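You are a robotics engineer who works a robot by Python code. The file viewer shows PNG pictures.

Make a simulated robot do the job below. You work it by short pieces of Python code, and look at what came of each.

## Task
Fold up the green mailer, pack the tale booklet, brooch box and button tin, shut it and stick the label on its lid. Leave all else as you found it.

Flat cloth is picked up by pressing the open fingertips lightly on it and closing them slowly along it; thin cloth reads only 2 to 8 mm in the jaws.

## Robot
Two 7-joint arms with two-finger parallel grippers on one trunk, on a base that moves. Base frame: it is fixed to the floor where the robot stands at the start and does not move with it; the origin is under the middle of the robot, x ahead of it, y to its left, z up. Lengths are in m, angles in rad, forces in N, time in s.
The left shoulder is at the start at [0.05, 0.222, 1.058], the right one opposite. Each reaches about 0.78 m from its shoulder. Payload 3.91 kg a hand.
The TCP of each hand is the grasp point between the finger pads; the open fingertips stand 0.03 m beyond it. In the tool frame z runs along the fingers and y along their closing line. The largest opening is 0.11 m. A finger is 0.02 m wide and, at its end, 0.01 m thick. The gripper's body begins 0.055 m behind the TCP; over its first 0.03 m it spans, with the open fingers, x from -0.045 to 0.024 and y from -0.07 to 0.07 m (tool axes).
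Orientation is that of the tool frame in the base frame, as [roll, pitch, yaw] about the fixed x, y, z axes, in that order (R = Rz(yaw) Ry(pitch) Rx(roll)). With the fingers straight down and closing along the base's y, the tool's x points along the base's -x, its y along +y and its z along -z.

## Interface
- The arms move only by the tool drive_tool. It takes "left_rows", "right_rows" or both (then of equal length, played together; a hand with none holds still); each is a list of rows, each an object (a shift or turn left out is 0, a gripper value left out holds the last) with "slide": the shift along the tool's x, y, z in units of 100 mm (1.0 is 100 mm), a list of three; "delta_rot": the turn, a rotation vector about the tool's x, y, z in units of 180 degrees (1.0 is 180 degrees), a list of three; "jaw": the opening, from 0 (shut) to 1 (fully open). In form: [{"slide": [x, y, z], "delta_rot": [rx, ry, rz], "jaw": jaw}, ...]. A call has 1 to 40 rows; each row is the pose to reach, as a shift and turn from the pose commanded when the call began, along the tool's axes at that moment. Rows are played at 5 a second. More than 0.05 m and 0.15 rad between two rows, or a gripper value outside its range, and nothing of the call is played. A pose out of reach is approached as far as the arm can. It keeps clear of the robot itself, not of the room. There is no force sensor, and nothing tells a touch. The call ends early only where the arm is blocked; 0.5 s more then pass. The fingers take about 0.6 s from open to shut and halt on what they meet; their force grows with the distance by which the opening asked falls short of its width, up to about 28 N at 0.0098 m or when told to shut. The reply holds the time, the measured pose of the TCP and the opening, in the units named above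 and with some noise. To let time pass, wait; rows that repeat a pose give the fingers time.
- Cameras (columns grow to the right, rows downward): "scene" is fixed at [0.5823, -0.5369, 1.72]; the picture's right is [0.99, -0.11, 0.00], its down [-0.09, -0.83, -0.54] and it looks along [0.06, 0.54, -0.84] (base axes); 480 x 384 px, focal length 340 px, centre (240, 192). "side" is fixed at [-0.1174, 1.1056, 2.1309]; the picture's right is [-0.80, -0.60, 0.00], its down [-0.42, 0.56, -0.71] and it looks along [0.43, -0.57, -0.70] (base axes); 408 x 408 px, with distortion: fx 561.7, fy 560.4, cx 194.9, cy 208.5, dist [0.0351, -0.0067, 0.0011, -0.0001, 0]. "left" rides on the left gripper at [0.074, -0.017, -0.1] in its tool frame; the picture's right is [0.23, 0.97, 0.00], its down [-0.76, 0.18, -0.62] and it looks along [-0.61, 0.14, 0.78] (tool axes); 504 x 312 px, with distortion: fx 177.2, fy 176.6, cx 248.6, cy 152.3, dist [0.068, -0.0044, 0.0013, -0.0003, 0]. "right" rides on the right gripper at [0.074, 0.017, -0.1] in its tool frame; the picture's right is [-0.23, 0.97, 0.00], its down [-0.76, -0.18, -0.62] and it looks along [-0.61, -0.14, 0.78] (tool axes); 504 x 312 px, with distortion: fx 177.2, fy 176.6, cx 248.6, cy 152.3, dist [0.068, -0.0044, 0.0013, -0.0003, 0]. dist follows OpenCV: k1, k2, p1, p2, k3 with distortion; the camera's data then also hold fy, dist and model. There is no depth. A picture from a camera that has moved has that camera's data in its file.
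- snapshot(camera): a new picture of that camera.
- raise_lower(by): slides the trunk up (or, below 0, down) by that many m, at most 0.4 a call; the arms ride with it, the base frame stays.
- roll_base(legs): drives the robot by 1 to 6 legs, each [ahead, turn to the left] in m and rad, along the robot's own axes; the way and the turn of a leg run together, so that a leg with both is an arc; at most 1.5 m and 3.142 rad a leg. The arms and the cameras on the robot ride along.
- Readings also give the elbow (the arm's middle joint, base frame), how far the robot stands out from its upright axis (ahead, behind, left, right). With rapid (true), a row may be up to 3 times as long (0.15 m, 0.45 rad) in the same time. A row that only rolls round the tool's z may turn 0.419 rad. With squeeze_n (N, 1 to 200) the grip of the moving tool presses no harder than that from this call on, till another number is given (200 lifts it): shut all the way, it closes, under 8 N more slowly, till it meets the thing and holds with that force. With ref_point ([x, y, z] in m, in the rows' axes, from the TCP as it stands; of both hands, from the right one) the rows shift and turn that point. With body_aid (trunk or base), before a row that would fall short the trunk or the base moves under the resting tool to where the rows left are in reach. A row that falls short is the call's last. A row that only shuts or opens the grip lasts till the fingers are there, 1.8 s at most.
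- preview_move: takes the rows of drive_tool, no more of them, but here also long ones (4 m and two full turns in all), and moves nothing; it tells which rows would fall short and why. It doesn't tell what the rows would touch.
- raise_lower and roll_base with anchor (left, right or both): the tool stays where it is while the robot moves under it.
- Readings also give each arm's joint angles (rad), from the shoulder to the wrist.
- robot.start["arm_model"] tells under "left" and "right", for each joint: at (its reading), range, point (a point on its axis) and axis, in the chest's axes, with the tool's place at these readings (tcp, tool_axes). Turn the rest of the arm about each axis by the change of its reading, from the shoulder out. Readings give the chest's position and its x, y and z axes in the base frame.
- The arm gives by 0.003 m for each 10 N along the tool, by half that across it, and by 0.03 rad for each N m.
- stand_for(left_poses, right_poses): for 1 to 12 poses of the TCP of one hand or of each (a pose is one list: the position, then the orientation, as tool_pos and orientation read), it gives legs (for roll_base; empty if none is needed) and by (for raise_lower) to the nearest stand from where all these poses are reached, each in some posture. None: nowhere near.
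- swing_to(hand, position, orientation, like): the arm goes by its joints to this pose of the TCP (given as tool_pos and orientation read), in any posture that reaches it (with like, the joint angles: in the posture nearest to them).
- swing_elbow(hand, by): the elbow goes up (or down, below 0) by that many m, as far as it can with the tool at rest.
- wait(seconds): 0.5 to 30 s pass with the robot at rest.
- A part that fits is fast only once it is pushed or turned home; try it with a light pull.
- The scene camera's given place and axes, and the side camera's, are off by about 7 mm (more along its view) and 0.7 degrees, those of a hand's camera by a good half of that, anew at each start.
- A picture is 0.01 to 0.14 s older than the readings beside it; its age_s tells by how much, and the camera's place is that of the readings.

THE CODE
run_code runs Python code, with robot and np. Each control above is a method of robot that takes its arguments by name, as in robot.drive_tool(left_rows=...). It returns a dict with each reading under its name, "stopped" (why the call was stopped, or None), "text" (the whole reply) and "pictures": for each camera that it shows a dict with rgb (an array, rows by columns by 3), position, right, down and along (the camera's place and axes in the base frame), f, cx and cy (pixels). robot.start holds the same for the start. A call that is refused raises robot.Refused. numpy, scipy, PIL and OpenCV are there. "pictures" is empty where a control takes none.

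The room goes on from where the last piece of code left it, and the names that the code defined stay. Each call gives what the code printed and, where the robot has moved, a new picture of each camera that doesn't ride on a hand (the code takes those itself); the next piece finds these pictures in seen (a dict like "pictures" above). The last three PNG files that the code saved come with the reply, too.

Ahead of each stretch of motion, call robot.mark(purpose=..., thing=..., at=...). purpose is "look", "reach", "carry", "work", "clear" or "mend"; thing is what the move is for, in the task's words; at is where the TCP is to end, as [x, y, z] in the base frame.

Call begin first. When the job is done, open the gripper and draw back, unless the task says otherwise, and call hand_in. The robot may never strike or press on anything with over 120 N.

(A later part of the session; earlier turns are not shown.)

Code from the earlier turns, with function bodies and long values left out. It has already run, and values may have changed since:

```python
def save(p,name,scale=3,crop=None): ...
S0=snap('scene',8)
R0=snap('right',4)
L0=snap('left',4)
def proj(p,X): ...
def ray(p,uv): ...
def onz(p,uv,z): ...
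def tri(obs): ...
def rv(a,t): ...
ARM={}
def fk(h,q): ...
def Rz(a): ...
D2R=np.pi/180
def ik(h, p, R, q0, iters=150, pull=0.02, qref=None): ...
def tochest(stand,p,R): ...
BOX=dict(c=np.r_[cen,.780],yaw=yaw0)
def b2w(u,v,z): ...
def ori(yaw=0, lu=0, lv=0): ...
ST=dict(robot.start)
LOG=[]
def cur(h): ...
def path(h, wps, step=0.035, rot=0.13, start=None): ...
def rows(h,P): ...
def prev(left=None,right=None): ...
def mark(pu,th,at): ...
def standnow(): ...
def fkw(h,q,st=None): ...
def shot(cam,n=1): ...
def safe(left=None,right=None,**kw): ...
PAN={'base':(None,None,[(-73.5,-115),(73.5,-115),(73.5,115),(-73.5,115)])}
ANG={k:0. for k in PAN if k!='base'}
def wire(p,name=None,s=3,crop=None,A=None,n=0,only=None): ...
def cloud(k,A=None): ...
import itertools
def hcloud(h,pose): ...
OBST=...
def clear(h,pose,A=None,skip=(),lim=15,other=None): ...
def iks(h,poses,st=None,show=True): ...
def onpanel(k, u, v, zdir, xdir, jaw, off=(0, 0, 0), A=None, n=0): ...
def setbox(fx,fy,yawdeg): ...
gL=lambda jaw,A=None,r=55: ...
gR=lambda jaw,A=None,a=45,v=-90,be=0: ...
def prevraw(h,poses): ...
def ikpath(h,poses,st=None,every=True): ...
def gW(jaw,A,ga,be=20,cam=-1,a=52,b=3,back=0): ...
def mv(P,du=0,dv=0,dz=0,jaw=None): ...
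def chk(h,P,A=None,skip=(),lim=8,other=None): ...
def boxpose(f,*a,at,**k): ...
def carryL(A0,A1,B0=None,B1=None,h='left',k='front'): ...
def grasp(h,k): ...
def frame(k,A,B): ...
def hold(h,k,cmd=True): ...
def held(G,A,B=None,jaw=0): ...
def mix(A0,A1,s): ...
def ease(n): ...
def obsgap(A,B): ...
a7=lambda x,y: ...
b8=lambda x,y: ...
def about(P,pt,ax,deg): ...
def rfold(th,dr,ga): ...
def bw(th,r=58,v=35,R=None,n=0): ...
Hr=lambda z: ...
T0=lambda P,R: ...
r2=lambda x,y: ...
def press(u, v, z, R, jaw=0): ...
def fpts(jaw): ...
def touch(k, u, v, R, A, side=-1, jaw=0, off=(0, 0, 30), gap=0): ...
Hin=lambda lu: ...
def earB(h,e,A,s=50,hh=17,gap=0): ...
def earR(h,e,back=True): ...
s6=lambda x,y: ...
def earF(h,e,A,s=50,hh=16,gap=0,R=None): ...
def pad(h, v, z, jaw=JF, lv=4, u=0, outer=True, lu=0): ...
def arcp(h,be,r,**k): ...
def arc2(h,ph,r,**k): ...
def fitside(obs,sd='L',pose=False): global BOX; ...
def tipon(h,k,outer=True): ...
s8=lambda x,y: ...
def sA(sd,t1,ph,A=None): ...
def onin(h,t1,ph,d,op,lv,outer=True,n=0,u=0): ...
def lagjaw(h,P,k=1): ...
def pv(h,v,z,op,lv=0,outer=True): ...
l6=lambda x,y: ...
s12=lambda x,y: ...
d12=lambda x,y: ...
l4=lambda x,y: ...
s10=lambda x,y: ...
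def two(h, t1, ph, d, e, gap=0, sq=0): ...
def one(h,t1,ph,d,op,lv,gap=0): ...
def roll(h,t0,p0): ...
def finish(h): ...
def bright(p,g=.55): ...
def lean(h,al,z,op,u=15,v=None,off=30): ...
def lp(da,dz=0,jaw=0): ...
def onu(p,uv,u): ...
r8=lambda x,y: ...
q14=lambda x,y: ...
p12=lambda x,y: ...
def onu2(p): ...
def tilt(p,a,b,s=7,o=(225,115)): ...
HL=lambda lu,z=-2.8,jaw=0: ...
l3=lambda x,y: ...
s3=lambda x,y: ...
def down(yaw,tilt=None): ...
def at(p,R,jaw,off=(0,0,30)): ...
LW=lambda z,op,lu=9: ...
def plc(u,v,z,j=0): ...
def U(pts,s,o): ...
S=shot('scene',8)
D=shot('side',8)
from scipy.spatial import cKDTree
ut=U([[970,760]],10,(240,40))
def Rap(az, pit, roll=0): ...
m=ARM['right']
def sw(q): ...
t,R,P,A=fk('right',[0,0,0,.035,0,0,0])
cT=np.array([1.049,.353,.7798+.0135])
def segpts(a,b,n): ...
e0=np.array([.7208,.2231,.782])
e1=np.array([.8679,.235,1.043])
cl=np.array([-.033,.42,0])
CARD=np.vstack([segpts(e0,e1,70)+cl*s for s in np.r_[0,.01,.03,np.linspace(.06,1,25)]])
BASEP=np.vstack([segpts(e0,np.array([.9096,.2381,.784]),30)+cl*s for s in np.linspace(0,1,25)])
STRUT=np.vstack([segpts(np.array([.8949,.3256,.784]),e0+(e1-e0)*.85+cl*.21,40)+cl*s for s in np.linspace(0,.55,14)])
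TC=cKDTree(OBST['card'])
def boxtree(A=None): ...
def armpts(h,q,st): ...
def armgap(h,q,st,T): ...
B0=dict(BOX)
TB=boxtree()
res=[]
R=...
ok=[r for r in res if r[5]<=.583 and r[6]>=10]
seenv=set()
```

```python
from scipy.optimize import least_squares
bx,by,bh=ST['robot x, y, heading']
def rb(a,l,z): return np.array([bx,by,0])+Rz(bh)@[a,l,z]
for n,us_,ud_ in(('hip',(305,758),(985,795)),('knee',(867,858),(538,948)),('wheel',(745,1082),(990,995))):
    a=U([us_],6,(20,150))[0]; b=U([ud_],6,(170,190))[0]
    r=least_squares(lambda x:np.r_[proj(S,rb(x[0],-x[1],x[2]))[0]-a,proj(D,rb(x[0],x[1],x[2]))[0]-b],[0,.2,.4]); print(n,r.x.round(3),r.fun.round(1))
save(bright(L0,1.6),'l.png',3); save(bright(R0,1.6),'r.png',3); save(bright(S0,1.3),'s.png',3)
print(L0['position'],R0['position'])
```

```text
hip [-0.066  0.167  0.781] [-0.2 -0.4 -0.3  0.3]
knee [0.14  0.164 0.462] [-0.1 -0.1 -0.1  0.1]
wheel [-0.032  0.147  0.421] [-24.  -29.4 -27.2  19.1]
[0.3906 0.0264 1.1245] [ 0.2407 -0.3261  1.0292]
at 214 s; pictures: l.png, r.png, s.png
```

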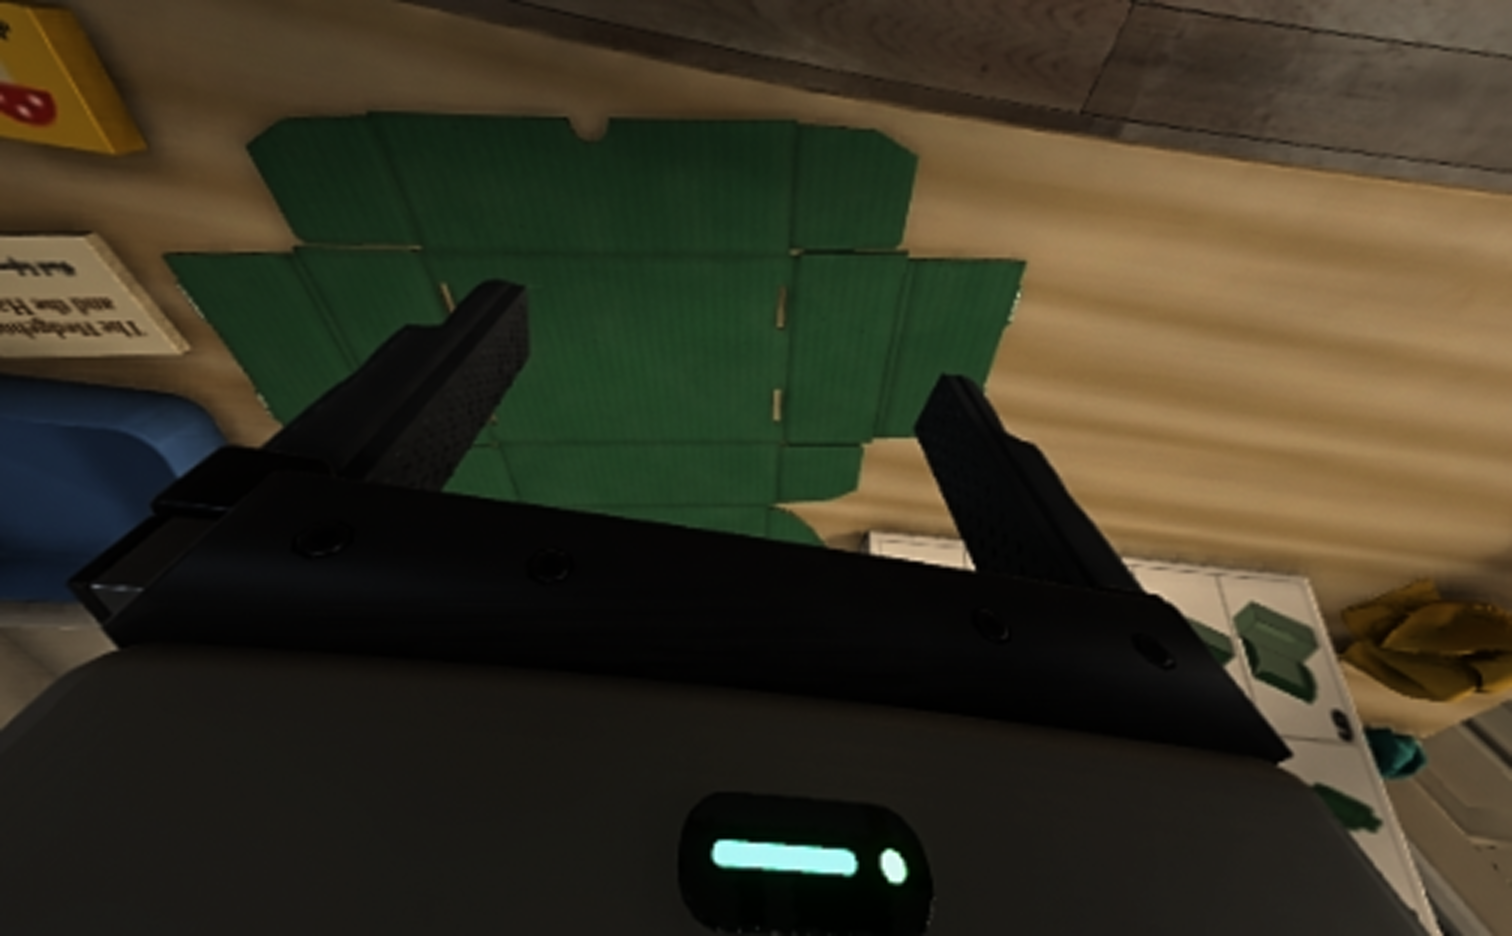

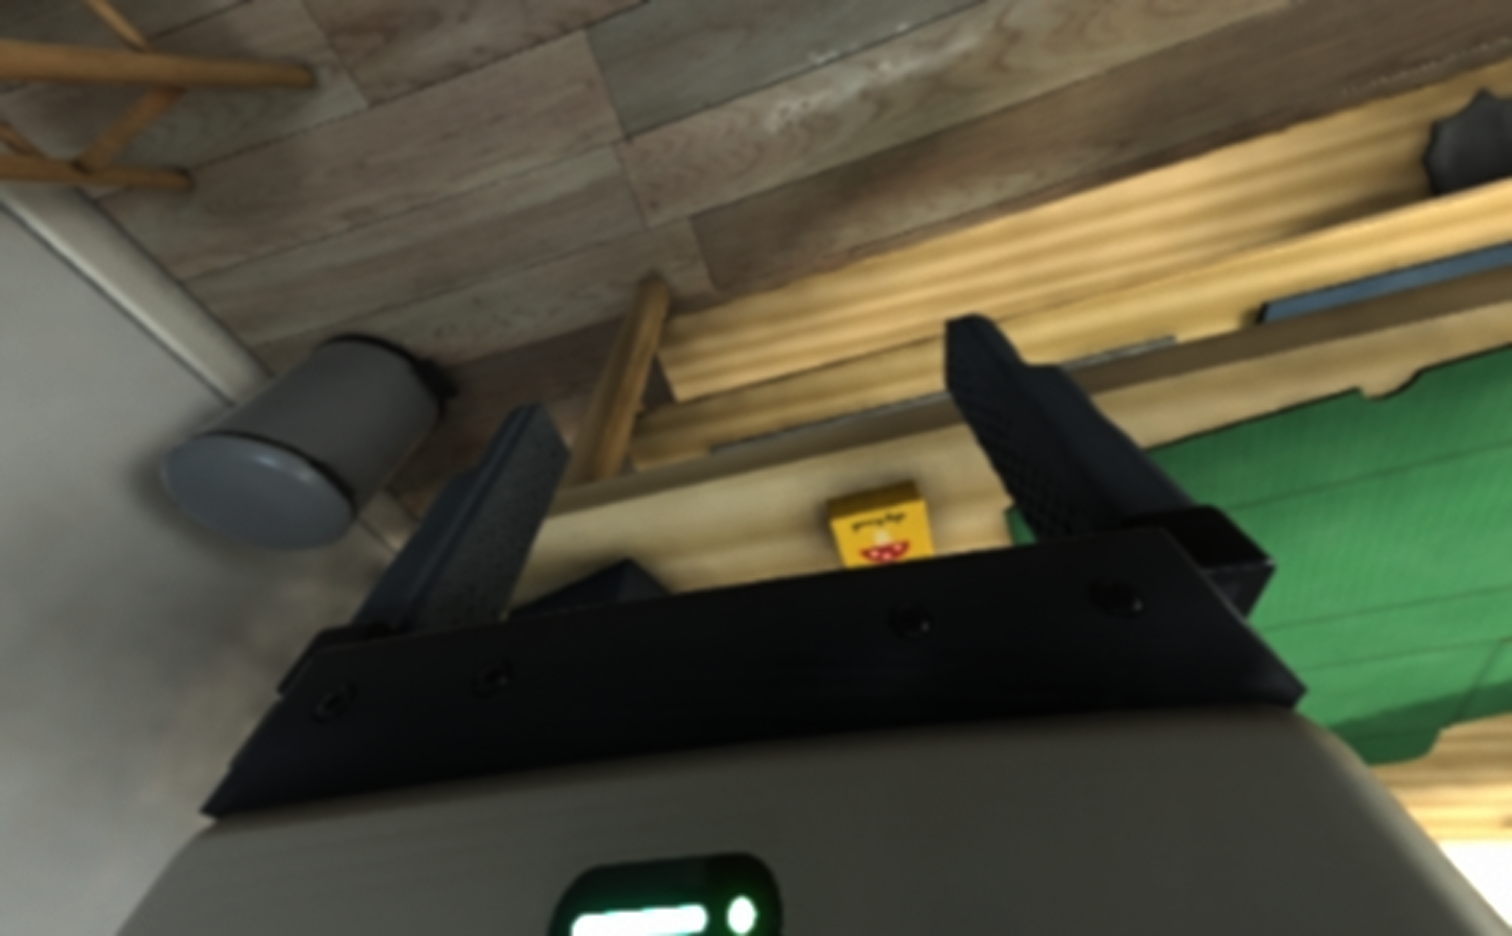

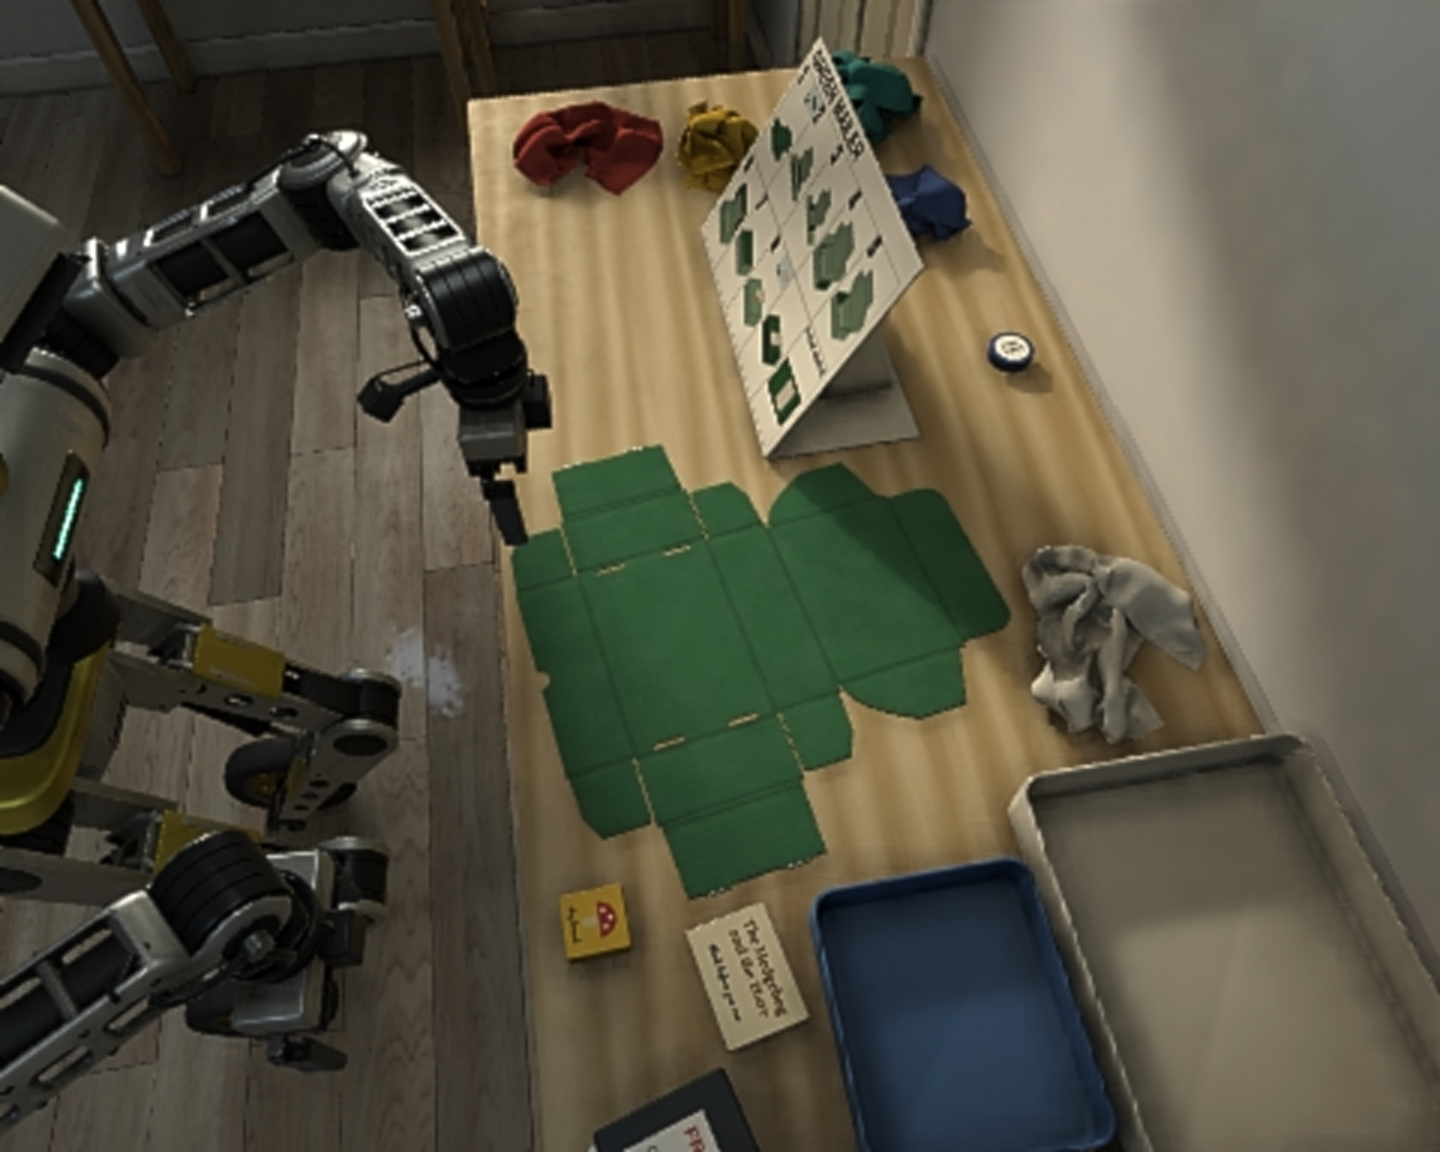

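```python
R0c=dict(R0)
print('leg foot',onz(R0,U([[655,278],[640,285],[668,287]],3,(0,0)),0).round(3))
# rays of the shelves' front edges and table edge
for n,pts in(('low',[[668,318],[1000,215],[1400,92]]),('mid',[[640,410],[900,347],[1450,195]]),('topbot',[[560,490],[900,408],[1450,282]]),('top',[[560,515],[900,437],[1450,312]])):
    d=ray(R0,U(pts,3,(0,0)))
    print(n)
    for off in(0,.05,.07,.09,.11):
        # plane x=0.417+off-0.066y
        t=(0.417+off-(R0['position'][0]+.066*R0['position'][1]))/(d[:,0]+.066*d[:,1]); print('  ',off,(R0['position']+d*t[:,None])[:,1:].round(3).tolist())
# side camera: the thin strip beyond the table's edge
d=ray(D,U([[20,1290],[230,980],[440,705],[600,480]],6,(170,190)))
for off in(0,.05,.07,.09):
    t=(0.417+off-(D['position'][0]+.066*D['position'][1]))/(d[:,0]+.066*d[:,1]); print('side',off,(D['position']+d*t[:,None])[:,1:].round(3).tolist())
# hip plate outline in the side picture, for several heights
pl=U([[885,570],[905,605],[1000,645],[1140,685],[1200,670],[1240,620],[1350,360]],6,(170,190))
for z in(.86,.88,.9):
    W=onz(D,pl,z); print(z,((W-[bx,by,0])@Rz(bh))[:,:2].round(3).tolist())
pl=U([[905,640],[1000,688],[1130,728],[1190,710]],6,(170,190))
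for z in(.82,.84,.86):
    W=onz(D,pl,z); print('low',z,((W-[bx,by,0])@Rz(bh))[:,:2].round(3).tolist())
S=shot('scene',6); save(bright(S,1.2),'s.png',8,(0,150,140,300))
```

```text
leg foot [[ 0.565 -0.584  0.   ]
 [ 0.572 -0.617  0.   ]
 [ 0.588 -0.565  0.   ]]
low
   0 [[-0.457, 0.508], [-0.132, 0.501], [0.141, 0.512]]
   0.05 [[-0.491, 0.376], [-0.083, 0.368], [0.259, 0.381]]
   0.07 [[-0.504, 0.324], [-0.063, 0.315], [0.306, 0.329]]
   0.09 [[-0.517, 0.271], [-0.044, 0.261], [0.353, 0.277]]
   0.11 [[-0.531, 0.218], [-0.024, 0.208], [0.4, 0.224]]
mid
   0 [[-0.46, 0.679], [-0.26, 0.686], [0.036, 0.682]]
   0.05 [[-0.494, 0.59], [-0.244, 0.599], [0.128, 0.595]]
   0.07 [[-0.507, 0.555], [-0.237, 0.565], [0.165, 0.56]]
   0.09 [[-0.521, 0.519], [-0.231, 0.53], [0.201, 0.524]]
   0.11 [[-0.534, 0.484], [-0.224, 0.495], [0.238, 0.489]]
topbot
   0 [[-0.505, 0.758], [-0.276, 0.757], [-0.026, 0.762]]
   0.05 [[-0.55, 0.689], [-0.263, 0.689], [0.05, 0.694]]
   0.07 [[-0.568, 0.662], [-0.258, 0.661], [0.08, 0.667]]
   0.09 [[-0.586, 0.634], [-0.253, 0.634], [0.11, 0.64]]
   0.11 [[-0.605, 0.607], [-0.248, 0.606], [0.141, 0.613]]
top
   0 [[-0.497, 0.784], [-0.282, 0.785], [-0.044, 0.784]]
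   0.05 [[-0.54, 0.722], [-0.271, 0.723], [0.028, 0.722]]
   0.07 [[-0.557, 0.698], [-0.266, 0.698], [0.056, 0.697]]
   0.09 [[-0.575, 0.673], [-0.262, 0.673], [0.085, 0.673]]
   0.11 [[-0.592, 0.648], [-0.257, 0.649], [0.114, 0.648]]
side 0 [[0.56, 0.596], [0.374, 0.609], [0.158, 0.587], [-0.03, 0.586]]
side 0.05 [[0.501, 0.429], [0.294, 0.444], [0.054, 0.419], [-0.153, 0.418]]
side 0.07 [[0.477, 0.362], [0.262, 0.377], [0.013, 0.352], [-0.203, 0.351]]
side 0.09 [[0.453, 0.295], [0.23, 0.311], [-0.028, 0.284], [-0.252, 0.284]]
0.86 [[0.011, 0.13], [-0.005, 0.144], [-0.051, 0.142], [-0.112, 0.13], [-0.133, 0.108], [-0.139, 0.072], [-0.134, -0.109]]
0.88 [[0.007, 0.146], [-0.008, 0.159], [-0.053, 0.158], [-0.114, 0.146], [-0.134, 0.124], [-0.14, 0.089], [-0.135, -0.089]]
0.9 [[0.004, 0.161], [-0.011, 0.175], [-0.055, 0.173], [-0.115, 0.162], [-0.135, 0.14], [-0.141, 0.105], [-0.136, -0.07]]
low 0.82 [[-0.007, 0.132], [-0.055, 0.135], [-0.114, 0.125], [-0.134, 0.101]]
low 0.84 [[-0.01, 0.147], [-0.057, 0.15], [-0.115, 0.14], [-0.135, 0.116]]
low 0.86 [[-0.013, 0.162], [-0.059, 0.165], [-0.117, 0.155], [-0.136, 0.132]]
at 214 s; pictures: s.png
```

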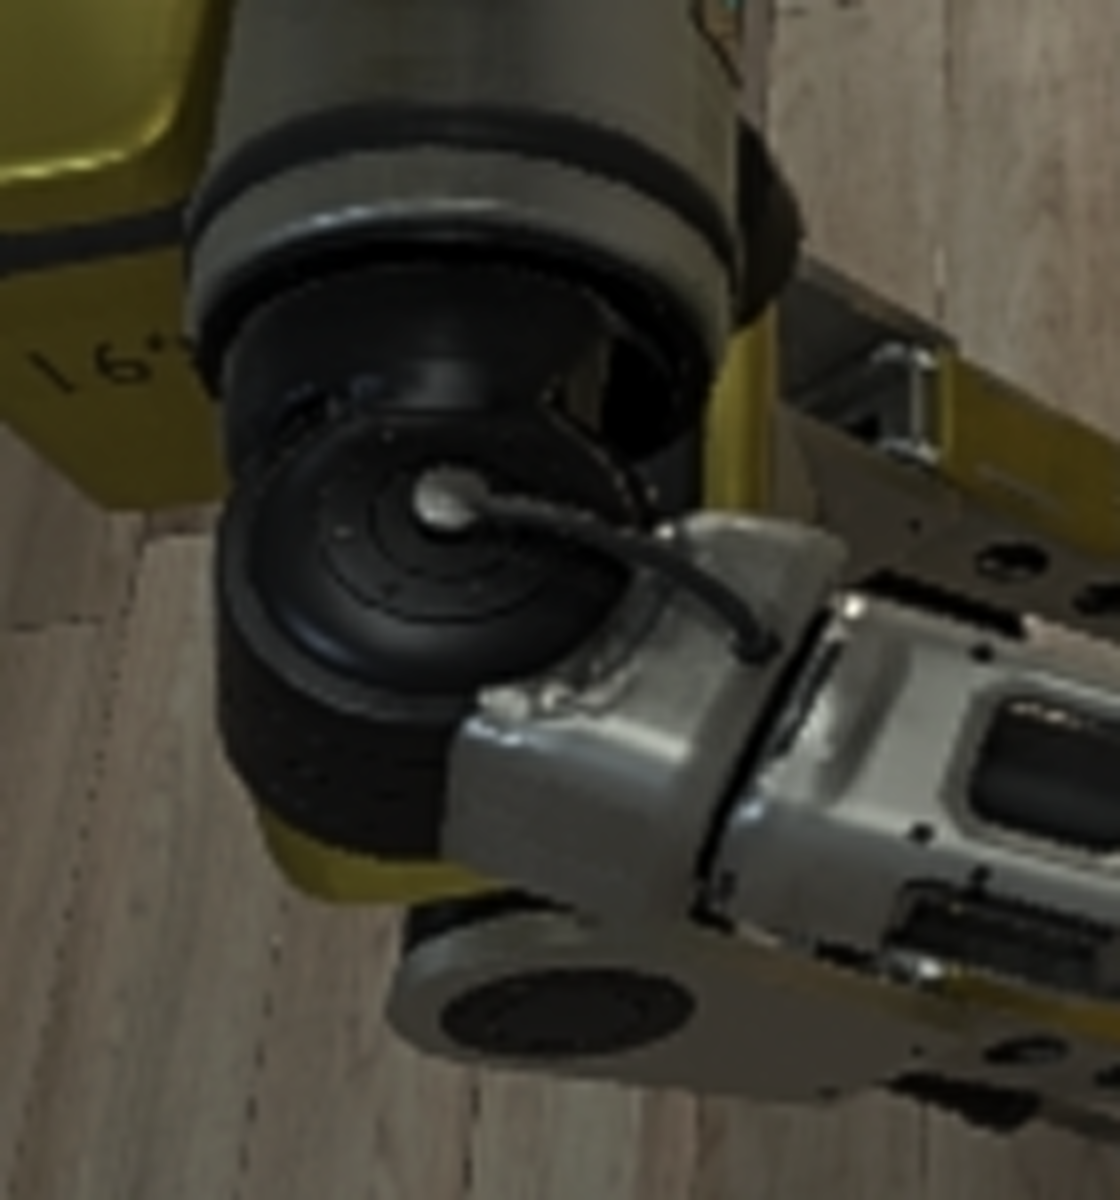

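```python
def boxmove(P,Ba,Bb):
    M=Rz(Bb['yaw']-Ba['yaw']); return (Bb['c']+M@(P[0]-Ba['c']),M@P[1],P[2])
B0=dict(BOX); B1={'c':np.array([.567,-.185,.7798]),'yaw':4*D2R}
def bmix(s): return {'c':B0['c']+(B1['c']-B0['c'])*s,'yaw':B0['yaw']+(B1['yaw']-B0['yaw'])*s}
st0=standnow(); Sh=np.array([st0[0],st0[1],1.058+st0[3]])+Rz(st0[2])@[.05,-.222,0]
hd=st0[2]/D2R
Wc=Sh+np.r_[.42*np.cos((hd-35)*D2R),.42*np.sin((hd-35)*D2R),.12]; Rc=Rap(hd-9,37); CAR=(Wc+Rc[:,2]*.19,Rc,78/110)
print(Wc,CAR[0])
c=cur('right'); j=68/110; c=(c[0]+[0,0,.001],c[1],j)
P1=path('right',[plc(2,-40,35,j)+(.02,),plc(-6,-50,110,j)+(.038,)],start=c)
P2=path('right',[(b2w(-25,-130,215),ori(100,0,3),j,.045),(b2w(-10,-270,310),Rap(hd-45,80),j,.045),(CAR[0]+[-.09,.03,.005],Rap(hd-17,56),CAR[2],.045),CAR+(.035,)],start=P1[-1],rot=.145)
print(len(P1),len(P2))
cl_=cur('left'); L0p=(cl_[0],cl_[1],0.)
n=12; ss=[(1-np.cos(np.pi*(i+1)/n))/2 for i in range(n)]
PLs=[L0p]*(len(P1))+[boxmove(L0p,B0,bmix(s)) for s in ss]
PR=P1+P2; N=max(len(PLs),len(PR)); PLs+= [PLs[-1]]*(N-len(PLs)); PR+=[PR[-1]]*(N-len(PR)); SS=[0]*len(P1)+ss+[1]*N
q=np.array(ST['right_joint angles']); ql=np.array(ST['left_joint angles'])
for i in range(N):
    BOX.update(bmix(SS[i])); T=boxtree()
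    q,e=ik('right',*tochest(st0,*PR[i][:2]),q,iters=45,pull=0); ql,el=ik('left',*tochest(st0,*PLs[i][:2]),ql,iters=45,pull=0)
    Xr,rr=armpts('right',q,st0); Xl,rl=armpts('left',ql,st0)
    hh=cKDTree(np.vstack([hcloud('left',PLs[i])])).query(hcloud('right',PR[i]))[0].min()
    print(i,np.round(PR[i][0],3),np.round(q,2),round(e,3),'elb',fkw('right',q,st0)[2][3].round(2),'armgap',round(armgap('right',q,st0,T)),round(armgap('left',ql,st0,T)),'hh',round(hh*1000),clear('right',PR[i],lim=20))
BOX.update(B0)
print(obsgap(ANG,B1)); prev(PLs,PR)
```

```text
[ 0.629  -0.4148  1.2589] [ 0.7804 -0.4238  1.1446]
3 15
0 [0.568 0.006 0.845] [ 1.2   0.4  -1.51  1.84  1.22 -1.58 -0.17] 0.0 elb [ 0.53 -0.28  1.04] armgap 43 76 hh 40 ['body/lid 12']
1 [0.564 0.001 0.883] [ 1.33  0.43 -1.53  1.9   1.34 -1.59 -0.13] 0.0 elb [ 0.54 -0.29  1.07] armgap 50 76 hh 45 ['body/lid 19']
2 [ 0.561 -0.005  0.92 ] [ 1.45  0.45 -1.54  1.95  1.46 -1.59 -0.1 ] 0.0 elb [ 0.55 -0.29  1.11] armgap 64 76 hh 51 []
3 [ 0.558 -0.036  0.948] [ 1.55  0.57 -1.55  2.04  1.56 -1.56 -0.2 ] 0.0 elb [ 0.54 -0.33  1.13] armgap 85 76 hh 85 []
4 [ 0.554 -0.067  0.977] [ 1.65  0.7  -1.55  2.12  1.66 -1.56 -0.31] 0.0 elb [ 0.52 -0.36  1.16] armgap 109 76 hh 117 []
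5 [ 0.555 -0.098  1.003] [ 1.74  0.81 -1.56  2.15  1.74 -1.58 -0.47] 0.0 elb [ 0.5  -0.39  1.18] armgap 130 76 hh 133 []
6 [ 0.562 -0.128  1.023] [ 1.84  0.88 -1.6   2.15  1.78 -1.63 -0.67] 0.0 elb [ 0.48 -0.4   1.19] armgap 144 76 hh 136 []
7 [ 0.569 -0.158  1.044] [ 1.94  0.95 -1.64  2.14  1.81 -1.67 -0.88] 0.0 elb [ 0.46 -0.42  1.21] armgap 159 76 hh 137 []
8 [ 0.576 -0.188  1.065] [ 2.03  1.01 -1.68  2.13  1.82 -1.72 -1.1 ] 0.0 elb [ 0.44 -0.43  1.21] armgap 175 76 hh 131 []
9 [ 0.583 -0.218  1.086] [ 2.13  1.08 -1.73  2.1   1.81 -1.77 -1.32] 0.0 elb [ 0.42 -0.45  1.22] armgap 191 76 hh 129 []
10 [ 0.602 -0.252  1.1  ] [ 2.19  1.15 -1.76  2.07  1.72 -1.78 -1.55] 0.0 elb [ 0.4  -0.46  1.22] armgap 200 76 hh 138 []
11 [ 0.623 -0.286  1.112] [ 2.21  1.22 -1.77  2.02  1.62 -1.76 -1.77] 0.0 elb [ 0.39 -0.47  1.21] armgap 205 76 hh 152 []
12 [ 0.645 -0.321  1.124] [ 2.21  1.28 -1.75  1.96  1.53 -1.72 -2.  ] 0.0 elb [ 0.37 -0.48  1.2 ] armgap 212 76 hh 172 []
13 [ 0.666 -0.355  1.136] [ 2.19  1.34 -1.72  1.89  1.46 -1.65 -2.23] 0.0 elb [ 0.36 -0.49  1.19] armgap 220 76 hh 198 []
14 [ 0.688 -0.39   1.148] [ 2.16  1.38 -1.67  1.79  1.41 -1.57 -2.46] 0.0 elb [ 0.36 -0.49  1.18] armgap 232 76 hh 232 []
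15 [ 0.718 -0.403  1.148] [ 2.1   1.38 -1.65  1.74  1.35 -1.41 -2.55] 0.0 elb [ 0.36 -0.49  1.18] armgap 224 76 hh 251 []
16 [ 0.749 -0.413  1.146] [ 2.03  1.38 -1.64  1.68  1.31 -1.23 -2.62] 0.0 elb [ 0.36 -0.49  1.17] armgap 213 76 hh 264 []
17 [ 0.78  -0.424  1.145] [ 1.96  1.37 -1.64  1.6   1.29 -1.03 -2.69] 0.0 elb [ 0.36 -0.49  1.17] armgap 203 76 hh 279 []
{}
every row is in reach
at 214 s; pictures: scene, side
```

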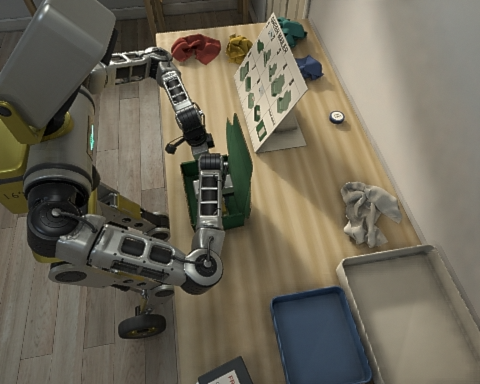

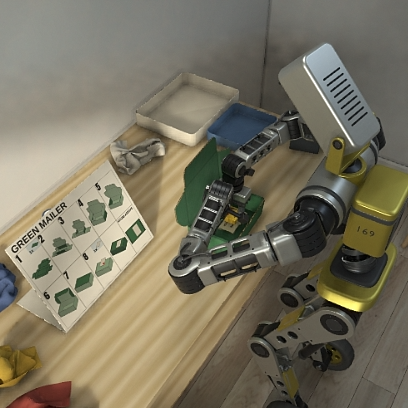

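```python
qC=q.copy()
BOX.update(B1); TB=boxtree(); BOX.update(B0)
def rebase(P,sa,sb):
    p,R=tochest(sa,P[0],P[1]); Rb=Rz(sb[2]); return (Rb@p+np.array([sb[0],sb[1],1.058+sb[3]]),Rb@R,P[2])
def simarm(h,P,q,st,T=None,every=2):
    T=T or TB
    for i,x in enumerate(P):
        q,e=ik(h,*tochest(st,x[0],x[1]),q,iters=45,pull=0)
        if i%every==0 or i==len(P)-1:
            H=hcloud(h,x); J=fkw(h,q,st)[2]
            print(i,np.round(x[0],3),np.round(q,2),round(e,3),'elb',J[3].round(2),'d %.3f'%np.linalg.norm(J[5]-J[1]),'arm box/card',round(armgap(h,q,st,T)),round(armgap(h,q,st,TC)),'hand card',round(TC.query(H)[0].min()*1000),'xmax %.3f'%H[:,0].max(),'zmin %.3f'%H[:,2].min())
    return q
stT=(.192+.078*np.cos(69*D2R),.008+.078*np.sin(69*D2R),69*D2R,st0[3]); print(stT)
for th in(15,30,45,60,69):
    s=(.192,.008,th*D2R,st0[3]); x=rebase(CAR,st0,s); print(th,round(armgap('right',qC,s,TB)),round(armgap('right',qC,s,TC)),round(TC.query(hcloud('right',x))[0].min()*1000))
RG=Rap(58,37); GT=(cT-RG[:,2]*.0225,RG,78/110)
DZ=-.10
C2=rebase(CAR,st0,stT)
PRE=(GT[0]+[0,-.012,.04],RG,GT[2]); PREh=(PRE[0]+[0,0,-DZ],RG,GT[2])
P=path('right',[(np.array([1.0,.335,1.10]),RG,GT[2]),(PREh[0]+[-.008,0,.06],RG,GT[2]),PREh],start=C2)
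q=simarm('right',P,qC,stT)
for dz in(-.025,-.05,-.075,-.1):
    s=stT[:3]+(stT[3]+dz,); print(dz,round(armgap('right',q,s,TB)),round(armgap('right',q,s,TC)))
q=simarm('right',path('right',[GT],start=PRE,step=.02),q,s)
```

```text
(np.float64(0.21995270006453344), np.float64(0.08081927326678173), 1.2042771838760873, 0.08089999999999997)
15 165 588 511
30 104 445 335
45 59 309 161
60 55 210 76
69 61 192 80
0 [0.895 0.398 1.136] [ 1.92  1.41 -1.61  1.55  1.33 -1.   -2.79] 0.0 elb [0.74 0.   1.16] d 0.447 arm box/card 92 159 hand card 67 xmax 0.953 zmin 1.110
2 [0.948 0.367 1.118] [ 1.85  1.45 -1.57  1.4   1.43 -0.93 -2.99] 0.0 elb [ 0.74 -0.01  1.15] d 0.473 arm box/card 81 141 hand card 78 xmax 1.005 zmin 1.092
4 [1.    0.335 1.1  ] [ 1.76  1.46 -1.53  1.2   1.58 -0.88 -2.99] 0.071 elb [ 0.74 -0.01  1.15] d 0.505 arm box/card 79 133 hand card 87 xmax 1.057 zmin 1.074
6 [1.02  0.329 1.04 ] [ 1.42  1.45 -1.34  1.12  1.69 -0.73 -2.99] 0.109 elb [ 0.74 -0.01  1.14] d 0.517 arm box/card 73 89 hand card 62 xmax 1.078 zmin 1.014
8 [1.035 0.326 0.978] [ 0.82  1.36 -0.74  1.01  1.68 -0.67 -2.99] 0.151 elb [0.74 0.01 1.1 ] d 0.532 arm box/card 64 58 hand card 52 xmax 1.093 zmin 0.952
9 [1.039 0.326 0.947] [ 0.63  1.26 -0.48  0.95  1.6  -0.68 -2.99] 0.172 elb [0.73 0.02 1.07] d 0.539 arm box/card 61 51 hand card 56 xmax 1.097 zmin 0.921
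-0.025 55 49
-0.05 32 54
-0.075 12 62
-0.1 -4 71
0 [1.039 0.33  0.834] [ 0.62  1.22 -0.44  0.92  1.57 -0.68 -2.99] 0.178 elb [0.73 0.02 0.96] d 0.542 arm box/card -3 71 hand card 64 xmax 1.097 zmin 0.807
2 [1.039 0.338 0.807] [ 0.63  1.16 -0.45  0.85  1.57 -0.65 -2.99] 0.195 elb [0.73 0.04 0.95] d 0.550 arm box/card 3 71 hand card 59 xmax 1.097 zmin 0.781
at 214 s; pictures: none, as the robot has not moved
```

```python
def Ryl(camaz,az,pit):
    # fingers along (az,pit); rolled so that the camera is where it would be at azimuth camaz for fingers down
    z=Rap(az,pit)[:,2]; R0_=Rap(camaz,90); ax=np.cross(R0_[:,2],z); n=np.linalg.norm(ax)
    return (rv(ax/n,np.arcsin(min(1,n))) if n>1e-9 else np.eye(3))@R0_
stF=(.19,-.21,4*D2R,st0[3])
BOX.update(B1)
for az,pit in((94,72),(104,72),(110,72)):
    R=Rap(az,pit); Pp=(b2w(2,57,13.5)-R[:,2]*.0225,R,.53)
    q,e=ik('right',*tochest(stF,*Pp[:2]),[1.1,.4,-1.46,1.8,1.15,-1.5,2.7],pull=.02); print(az,q.round(2),round(e,4),fkw('right',q,stF)[2][3].round(2),clear('right',Pp,lim=12))
BOX.update(B0)
stT=(.192+.085*np.cos(70*D2R),.008+.085*np.sin(70*D2R),70*D2R,st0[3]); print(stT)
for az,pit,dz in((58,37,-.10),(63,37,-.10),(66,35,-.10),(63,37,-.07)):
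    RG=Rap(az,pit); GT=(cT-RG[:,2]*.0225,RG,78/110); s=stT[:3]+(stT[3]+dz,)
    for q3 in(-1.5,-.9,-.3):
        q0=np.array([1.4+(q3+1.5)*-.25,1.0,q3,.6,1.8,-.7,2.6]); q,e=ik('right',*tochest(s,*GT[:2]),q0,pull=.0); J=fkw('right',q,s)[2]
        print(az,pit,dz,q.round(2),round(e,4),J[3].round(2),'d %.3f'%np.linalg.norm(J[5]-J[1]),round(armgap('right',q,s,TB)),round(armgap('right',q,s,TC)))
```

```text
94 [ 0.81  0.22 -1.16  1.7   0.95 -1.51  2.8 ] 0.0001 [ 0.48 -0.46  0.94] ['f+/base 3', 'f-/base 3', 'body/back 10', 'body/lid 8', 'table 3']
104 [ 0.98  0.26 -1.34  1.65  1.15 -1.38  2.68] 0.0001 [ 0.5  -0.47  0.98] ['f+/base 3', 'f-/base 2', 'body/back 7', 'body/lid 1', 'table 3']
110 [ 1.02  0.26 -1.37  1.62  1.21 -1.37  2.57] 0.0001 [ 0.51 -0.47  0.99] ['f+/base 2', 'f-/base 2', 'body/back 6', 'body/lid -2', 'table 3']
(np.float64(0.22107171218268185), np.float64(0.08787387276680222), 1.2217304763960306, 0.08089999999999997)
58 37 -0.1 [ 1.07  1.34 -1.36  0.88  2.19 -0.43  2.49] 0.0001 [0.74 0.04 1.  ] d 0.547 24 68
58 37 -0.1 [ 0.86  1.32 -1.03  0.88  2.01 -0.48  2.56] 0.0 [0.74 0.03 0.99] d 0.546 16 70
58 37 -0.1 [ 0.57  1.23 -0.5   0.88  1.69 -0.6   2.62] 0.0 [0.73 0.03 0.96] d 0.546 7 72
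63 37 -0.1 [ 1.    1.3  -1.22  0.78  2.3  -0.55  2.26] 0.0 [0.74 0.04 0.99] d 0.557 24 76
63 37 -0.1 [ 0.77  1.26 -0.82  0.78  2.05 -0.61  2.35] 0.0 [0.74 0.04 0.97] d 0.557 16 78
63 37 -0.1 [ 0.6   1.17 -0.38  0.78  1.73 -0.72  2.4 ] 0.0001 [0.73 0.05 0.95] d 0.557 14 78
66 35 -0.1 [ 0.93  1.28 -1.11  0.72  2.39 -0.6   2.1 ] 0.0001 [0.74 0.05 0.98] d 0.562 23 83
66 35 -0.1 [ 0.73  1.23 -0.72  0.72  2.12 -0.66  2.19] 0.0 [0.74 0.05 0.97] d 0.562 17 84
66 35 -0.1 [ 0.6   1.14 -0.31  0.72  1.79 -0.76  2.25] 0.0 [0.73 0.05 0.94] d 0.562 17 84
63 37 -0.07 [ 0.89  1.24 -1.12  0.7   2.36 -0.54  2.16] 0.0 [0.74 0.05 1.  ] d 0.564 40 71
63 37 -0.07 [ 0.72  1.19 -0.76  0.7   2.08 -0.6   2.24] 0.0 [0.73 0.05 0.99] d 0.564 32 73
63 37 -0.07 [ 0.59  1.1  -0.35  0.7   1.75 -0.7   2.3 ] 0.0001 [0.73 0.06 0.96] d 0.564 26 72
at 214 s; pictures: none, as the robot has not moved
```

```python
Wc=Sh+np.r_[.42*np.cos((hd-35)*D2R),.42*np.sin((hd-35)*D2R),.13]; Rc=Rap(hd+34,50); CAR=(Wc+Rc[:,2]*.19,Rc,80/110)
print(Wc,CAR[0])
c=cur('right'); j=68/110; c=(c[0]+[0,0,.001],c[1],j)
P1=path('right',[plc(2,-40,35,j)+(.02,),plc(-6,-50,110,j)+(.038,)],start=c)
P2=path('right',[(b2w(-25,-130,200),ori(62),j,.045),(b2w(-40,-260,280),ori(0),j,.045),(b2w(0,-350,335),Ryl(hd+100,hd+30,75),CAR[2],.045),CAR+(.04,)],start=P1[-1],rot=.147)
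print(len(P1),len(P2))
n=13; ss=[(1-np.cos(np.pi*(i+1)/n))/2 for i in range(n)]
BOX.update(B1); LP1=boxmove(L0p,B0,B1); LPARK=(np.array([st0[0],st0[1],0])+Rz(st0[2])@[.33,.17,0]+[0,0,.985],ori(0,5,0),0.25); BOX.update(B0)
PLs=[L0p]*(len(P1)+1)+[boxmove(L0p,B0,bmix(s)) for s in ss]
LO=(LP1[0],LP1[1],28/110)
PLs+=[LP1,LO,LO]+path('left',[(LO[0]+[-.003,0,.025],LO[1],LO[2],.025),(LO[0]+[-.012,.02,.07],LO[1],LO[2],.04),LPARK+(.046,)],start=LO)
PR=P1+P2; N=max(len(PLs),len(PR)); print(len(PLs),len(PR)); PLs+= [PLs[-1]]*(N-len(PLs)); PR+=[PR[-1]]*(N-len(PR)); SS=[0]*(len(P1)+1)+ss+[1]*N
q=np.array(ST['right_joint angles']); ql=np.array(ST['left_joint angles'])
for i in range(N):
    BOX.update(bmix(SS[i])); T=boxtree()
    q,e=ik('right',*tochest(st0,*PR[i][:2]),q,iters=45,pull=0); ql,el=ik('left',*tochest(st0,*PLs[i][:2]),ql,iters=45,pull=0)
    Xl,rl=armpts('left',ql,st0); Hr=hcloud('right',PR[i])
    hh=min(cKDTree(hcloud('left',PLs[i])).query(Hr)[0].min(),(cKDTree(Hr).query(Xl)[0]-rl).min())
    print(i,np.round(PR[i][0],3),np.round(q,2),round(e,3),'elb',fkw('right',q,st0)[2][3].round(2),'armgap',round(armgap('right',q,st0,T)),round(armgap('left',ql,st0,T)),'hh',round(hh*1000),clear('right',PR[i],lim=20),clear('left',PLs[i],lim=4) if i>18 else '')
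BOX.update(B0); qC=q.copy(); prev(PLs,PR)
stT=(.192+.09*np.cos(70*D2R),.008+.09*np.sin(70*D2R),70*D2R,st0[3])
for th in(15,30,45,60,70):
    s=(.192,.008,th*D2R,st0[3]); x=rebase(CAR,st0,s); print(th,round(armgap('right',qC,s,TB)),round(armgap('right',qC,s,TC)),round(TC.query(hcloud('right',x))[0].min()*1000))
RG=Rap(57,44); GT=(cT-RG[:,2]*.0225,RG,80/110); DZ=-.085
C2=rebase(CAR,st0,stT); PRE=(GT[0]+[-.004,-.008,.045],RG,GT[2]); PREh=(PRE[0]+[0,0,-DZ],RG,GT[2])
P=path('right',[(np.array([.985,.345,1.105]),Rap(66,46),GT[2]),(PREh[0]+[-.006,0,.07],RG,GT[2]),PREh],start=C2)
q=simarm('right',P,qC,stT)
s=stT[:3]+(stT[3]+DZ,); q=simarm('right',path('right',[GT],start=PRE,step=.02),q,s)
```

```text
[ 0.629  -0.4148  1.2689] [ 0.723  -0.3369  1.1234]
3 29
29 32
0 [0.568 0.006 0.845] [ 1.2   0.4  -1.51  1.84  1.22 -1.58 -0.17] 0.0 elb [ 0.53 -0.28  1.04] armgap 43 76 hh 40 ['body/lid 12'] 
1 [0.564 0.001 0.883] [ 1.33  0.43 -1.53  1.9   1.34 -1.59 -0.13] 0.0 elb [ 0.54 -0.29  1.07] armgap 50 76 hh 45 ['body/lid 19'] 
2 [ 0.561 -0.005  0.92 ] [ 1.45  0.45 -1.54  1.95  1.46 -1.59 -0.1 ] 0.0 elb [ 0.55 -0.29  1.11] armgap 64 76 hh 51 [] 
3 [ 0.558 -0.029  0.938] [ 1.53  0.54 -1.57  2.02  1.54 -1.57  0.03] 0.0 elb [ 0.54 -0.32  1.13] armgap 78 76 hh 77 [] 
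4 [ 0.556 -0.054  0.956] [ 1.61  0.63 -1.59  2.08  1.6  -1.56  0.15] 0.0 elb [ 0.53 -0.34  1.15] armgap 93 76 hh 102 [] 
5 [ 0.553 -0.078  0.974] [ 1.69  0.71 -1.61  2.13  1.67 -1.55  0.25] 0.0 elb [ 0.52 -0.36  1.17] armgap 110 76 hh 123 [] 
6 [ 0.552 -0.098  0.987] [ 1.75  0.79 -1.63  2.16  1.72 -1.55  0.35] 0.0 elb [ 0.5  -0.38  1.18] armgap 120 76 hh 124 [] 
7 [ 0.552 -0.116  0.998] [ 1.81  0.85 -1.66  2.17  1.75 -1.56  0.45] 0.0 elb [ 0.49 -0.4   1.19] armgap 127 76 hh 114 [] 
8 [ 0.553 -0.134  1.009] [ 1.86  0.91 -1.68  2.19  1.79 -1.57  0.55] 0.0 elb [ 0.47 -0.41  1.19] armgap 133 76 hh 103 [] 
9 [ 0.553 -0.151  1.019] [ 1.91  0.97 -1.69  2.19  1.82 -1.59  0.64] 0.0 elb [ 0.46 -0.42  1.2 ] armgap 140 76 hh 92 [] 
10 [ 0.553 -0.169  1.03 ] [ 1.96  1.03 -1.71  2.19  1.85 -1.62  0.73] 0.0 elb [ 0.45 -0.44  1.2 ] armgap 148 76 hh 83 [] 
11 [ 0.553 -0.187  1.041] [ 2.01  1.08 -1.72  2.19  1.87 -1.65  0.82] 0.0 elb [ 0.43 -0.45  1.2 ] armgap 157 76 hh 73 [] 
12 [ 0.553 -0.204  1.052] [ 2.06  1.13 -1.73  2.17  1.9  -1.68  0.91] 0.0 elb [ 0.42 -0.46  1.2 ] armgap 165 76 hh 69 [] 
13 [ 0.555 -0.22   1.061] [ 2.09  1.18 -1.74  2.16  1.91 -1.71  1.  ] 0.0 elb [ 0.41 -0.46  1.2 ] armgap 173 76 hh 69 [] 
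14 [ 0.56  -0.228  1.067] [ 2.11  1.21 -1.75  2.13  1.92 -1.71  1.09] 0.0 elb [ 0.4  -0.47  1.2 ] armgap 176 76 hh 66 [] 
15 [ 0.565 -0.237  1.072] [ 2.12  1.24 -1.74  2.11  1.92 -1.71  1.19] 0.0 elb [ 0.39 -0.47  1.2 ] armgap 179 76 hh 69 [] 
16 [ 0.57  -0.245  1.078] [ 2.13  1.26 -1.74  2.09  1.92 -1.71  1.29] 0.0 elb [ 0.38 -0.48  1.19] armgap 184 76 hh 77 [] 
17 [ 0.575 -0.254  1.084] [ 2.13  1.29 -1.72  2.06  1.91 -1.71  1.4 ] 0.0 elb [ 0.38 -0.48  1.19] armgap 188 76 hh 91 [] 
18 [ 0.581 -0.262  1.089] [ 2.14  1.31 -1.71  2.04  1.9  -1.72  1.5 ] 0.0 elb [ 0.37 -0.48  1.19] armgap 193 76 hh 106 [] 
19 [ 0.586 -0.271  1.095] [ 2.14  1.33 -1.7   2.02  1.89 -1.72  1.61] 0.0 elb [ 0.37 -0.48  1.19] armgap 198 76 hh 119 [] []
20 [ 0.591 -0.28   1.1  ] [ 2.14  1.35 -1.68  2.    1.88 -1.72  1.72] 0.0 elb [ 0.36 -0.49  1.18] armgap 204 81 hh 108 [] []
21 [ 0.596 -0.288  1.106] [ 2.14  1.36 -1.67  1.98  1.87 -1.72  1.83] 0.0 elb [ 0.36 -0.49  1.18] armgap 210 95 hh 108 [] []
22 [ 0.601 -0.297  1.111] [ 2.14  1.38 -1.65  1.96  1.85 -1.72  1.95] 0.0 elb [ 0.36 -0.49  1.18] armgap 216 114 hh 138 [] []
23 [ 0.61  -0.303  1.115] [ 2.13  1.38 -1.64  1.93  1.84 -1.7   2.05] 0.0 elb [ 0.36 -0.49  1.18] armgap 219 137 hh 190 [] []
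24 [ 0.624 -0.308  1.116] [ 2.1   1.38 -1.63  1.87  1.86 -1.66  2.13] 0.0 elb [ 0.36 -0.49  1.18] armgap 218 167 hh 241 [] []
25 [ 0.638 -0.312  1.117] [ 2.07  1.38 -1.62  1.82  1.87 -1.61  2.21] 0.0 elb [ 0.36 -0.49  1.18] armgap 218 200 hh 295 [] []
26 [ 0.652 -0.316  1.118] [ 2.05  1.38 -1.6   1.77  1.88 -1.56  2.3 ] 0.0 elb [ 0.36 -0.49  1.17] armgap 217 228 hh 351 [] []
27 [ 0.667 -0.32   1.119] [ 2.02  1.37 -1.59  1.72  1.88 -1.5   2.39] 0.0 elb [ 0.36 -0.49  1.17] armgap 217 259 hh 400 [] []
28 [ 0.681 -0.324  1.12 ] [ 1.99  1.37 -1.58  1.68  1.89 -1.45  2.48] 0.0 elb [ 0.36 -0.49  1.17] armgap 216 292 hh 443 [] []
29 [ 0.695 -0.329  1.121] [ 1.97  1.37 -1.57  1.65  1.89 -1.39  2.58] 0.0 elb [ 0.36 -0.49  1.17] armgap 215 292 hh 448 [] []
30 [ 0.709 -0.333  1.122] [ 1.94  1.36 -1.57  1.61  1.89 -1.33  2.69] 0.0 elb [ 0.37 -0.49  1.17] armgap 213 292 hh 455 [] []
31 [ 0.723 -0.337  1.123] [ 1.93  1.36 -1.57  1.59  1.89 -1.26  2.8 ] 0.0 elb [ 0.37 -0.49  1.17] armgap 211 292 hh 464 [] []
right hand would fall short: row 25, 26, 27, 28, 29, 30, 31, 32 (row 25: joint 7 at its end (1 is at the shoulder); short by 0.003 m and 1.065 rad; another posture of the arm reaches the last pose; with body_aid the robot looks for a place from which the rows are in reach)
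15 175 592 446
30 106 449 294
45 58 315 151
60 54 218 62
70 66 202 95
0 [0.795 0.412 1.121] [ 1.92  1.39 -1.56  1.55  1.85 -1.25  2.81] 0.0 elb [0.74 0.03 1.16] d 0.447 arm box/card 109 163 hand card 50 xmax 0.876 zmin 1.091
2 [0.86  0.389 1.115] [ 1.88  1.44 -1.53  1.44  1.77 -1.22  2.84] 0.0 elb [0.74 0.02 1.16] d 0.466 arm box/card 99 155 hand card 55 xmax 0.927 zmin 1.086
4 [0.925 0.366 1.11 ] [ 1.84  1.45 -1.49  1.29  1.7  -1.18  2.86] 0.0 elb [0.74 0.01 1.16] d 0.491 arm box/card 96 150 hand card 45 xmax 0.986 zmin 1.081
6 [0.987 0.344 1.1  ] [ 1.78  1.42 -1.46  1.11  1.65 -1.12  2.87] 0.0 elb [0.74 0.02 1.15] d 0.519 arm box/card 101 145 hand card 90 xmax 1.044 zmin 1.072
8 [1.016 0.336 1.039] [ 1.61  1.44 -1.5   1.07  1.7  -0.9   2.89] 0.0 elb [0.74 0.02 1.14] d 0.524 arm box/card 93 103 hand card 68 xmax 1.074 zmin 1.010
10 [1.033 0.331 0.973] [ 1.44  1.42 -1.54  1.    1.83 -0.7   2.83] 0.0 elb [0.74 0.03 1.13] d 0.534 arm box/card 93 63 hand card 52 xmax 1.091 zmin 0.945
11 [1.036 0.331 0.939] [ 1.35  1.39 -1.56  0.94  1.94 -0.61  2.76] 0.0 elb [0.75 0.03 1.12] d 0.540 arm box/card 95 47 hand card 47 xmax 1.094 zmin 0.911
0 [1.038 0.334 0.839] [ 1.31  1.36 -1.55  0.91  1.99 -0.58  2.71] 0.0 elb [0.75 0.04 1.03] d 0.544 arm box/card 46 51 hand card 57 xmax 1.095 zmin 0.811
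2 [1.04  0.339 0.809] [ 1.19  1.29 -1.5   0.82  2.08 -0.54  2.62] 0.0 elb [0.74 0.06 1.02] d 0.553 arm box/card 47 53 hand card 62 xmax 1.098 zmin 0.781
at 214 s; pictures: scene, side
```

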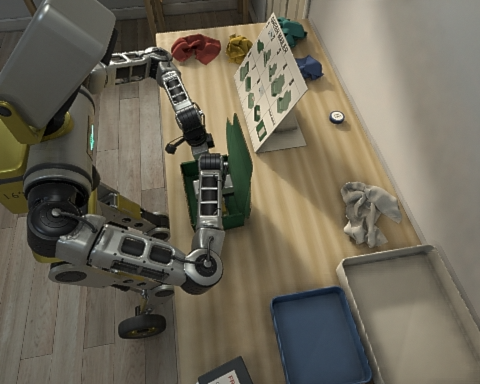

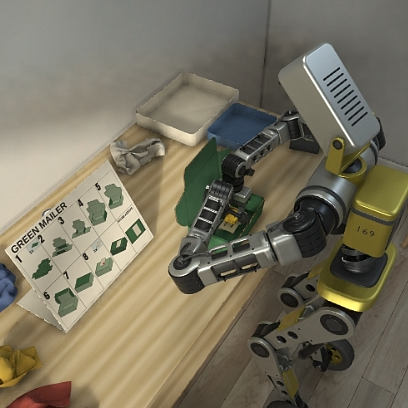

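```python
_rows0=rows
def rows(h,P):
    out=_rows0(h,P); pv=np.zeros(3)
    for r in out:
        w=np.array(r['delta_rot']); n=np.linalg.norm(w)
        if n>1e-6:
            alt=w*(n-2)/n
            if np.linalg.norm(alt-pv)<np.linalg.norm(w-pv): w=alt
        r['delta_rot']=[float(x) for x in w]; pv=w
    return out
prev(PLs,PR)
```

```text
every row is in reach
at 214 s; pictures: scene, side
```

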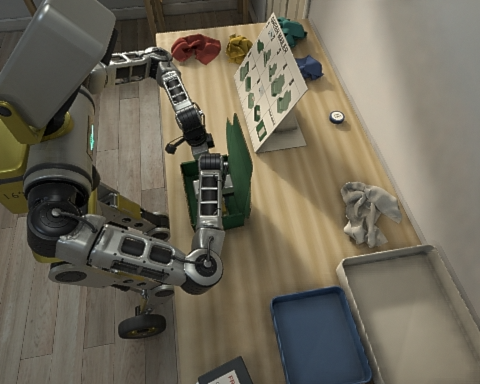

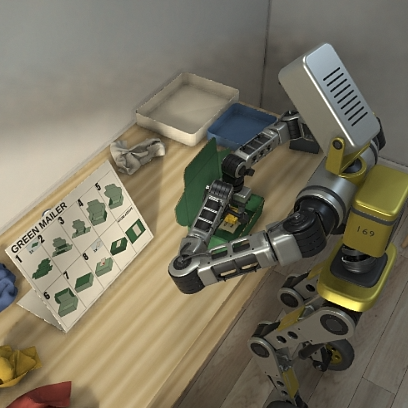

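```python
mark('clear','brooch box',P1[-1][0]); c0=cur('right')
safe([L0p],[(c0[0]+[0,0,.001],c0[1],j)],squeeze_n=18)
assert .006<ST['left_grip_width']<.02
safe(PLs[:3],PR[:3],quiet=True)
mark('carry','green mailer',LP1[0]); safe(PLs[3:17],PR[3:17])
BOX.update(B1)
S=shot('scene',4); D=shot('side',3); Ll=shot('left',3)
wire(S,'s.png',6,(150,150,310,340)); save(D,'d.png',3); wire(bright(Ll,1.6),'l.png',3);
```

```text
left box [  0.8 112.2  77.3] err [ 0.5 -0.3 -0.3] rot [ 0.1 -0.1  0.4] w 0.0092 q [ 1.09  0.67 -1.39  2.11  1.03 -1.63  1.42]
right box [  2.4 -38.4  43.2] err [-0.6  1.6 -2.2] rot [-0.1  0.3 -0. ] w 0.0682 q [ 1.11  0.4  -1.47  1.81  1.15 -1.59 -0.21]
t 215.5 base [0.1924, 0.0076, 0.097] chest [0.1919, 0.0074, 1.1387]
left box [ -14.7 -118.2   78.3] err [ 1.2 -1.1  0.7] rot [ 0.2 -0.2  0.2] w 0.0091 q [ 1.14 -0.12 -1.47  1.53  0.97 -1.7   1.55]
right box [ -27.5 -291.   297.4] err [-0.8 -1.2 -0.8] rot [-0.1  0.4 -0.4] w 0.0717 q [ 1.63  1.25 -1.16  2.08  1.84 -1.87  1.34]
t 220.0 base [0.1924, 0.0076, 0.097] chest [0.1923, 0.0089, 1.1386]
at 220 s; pictures: scene, side, s.png, d.png, l.png
```

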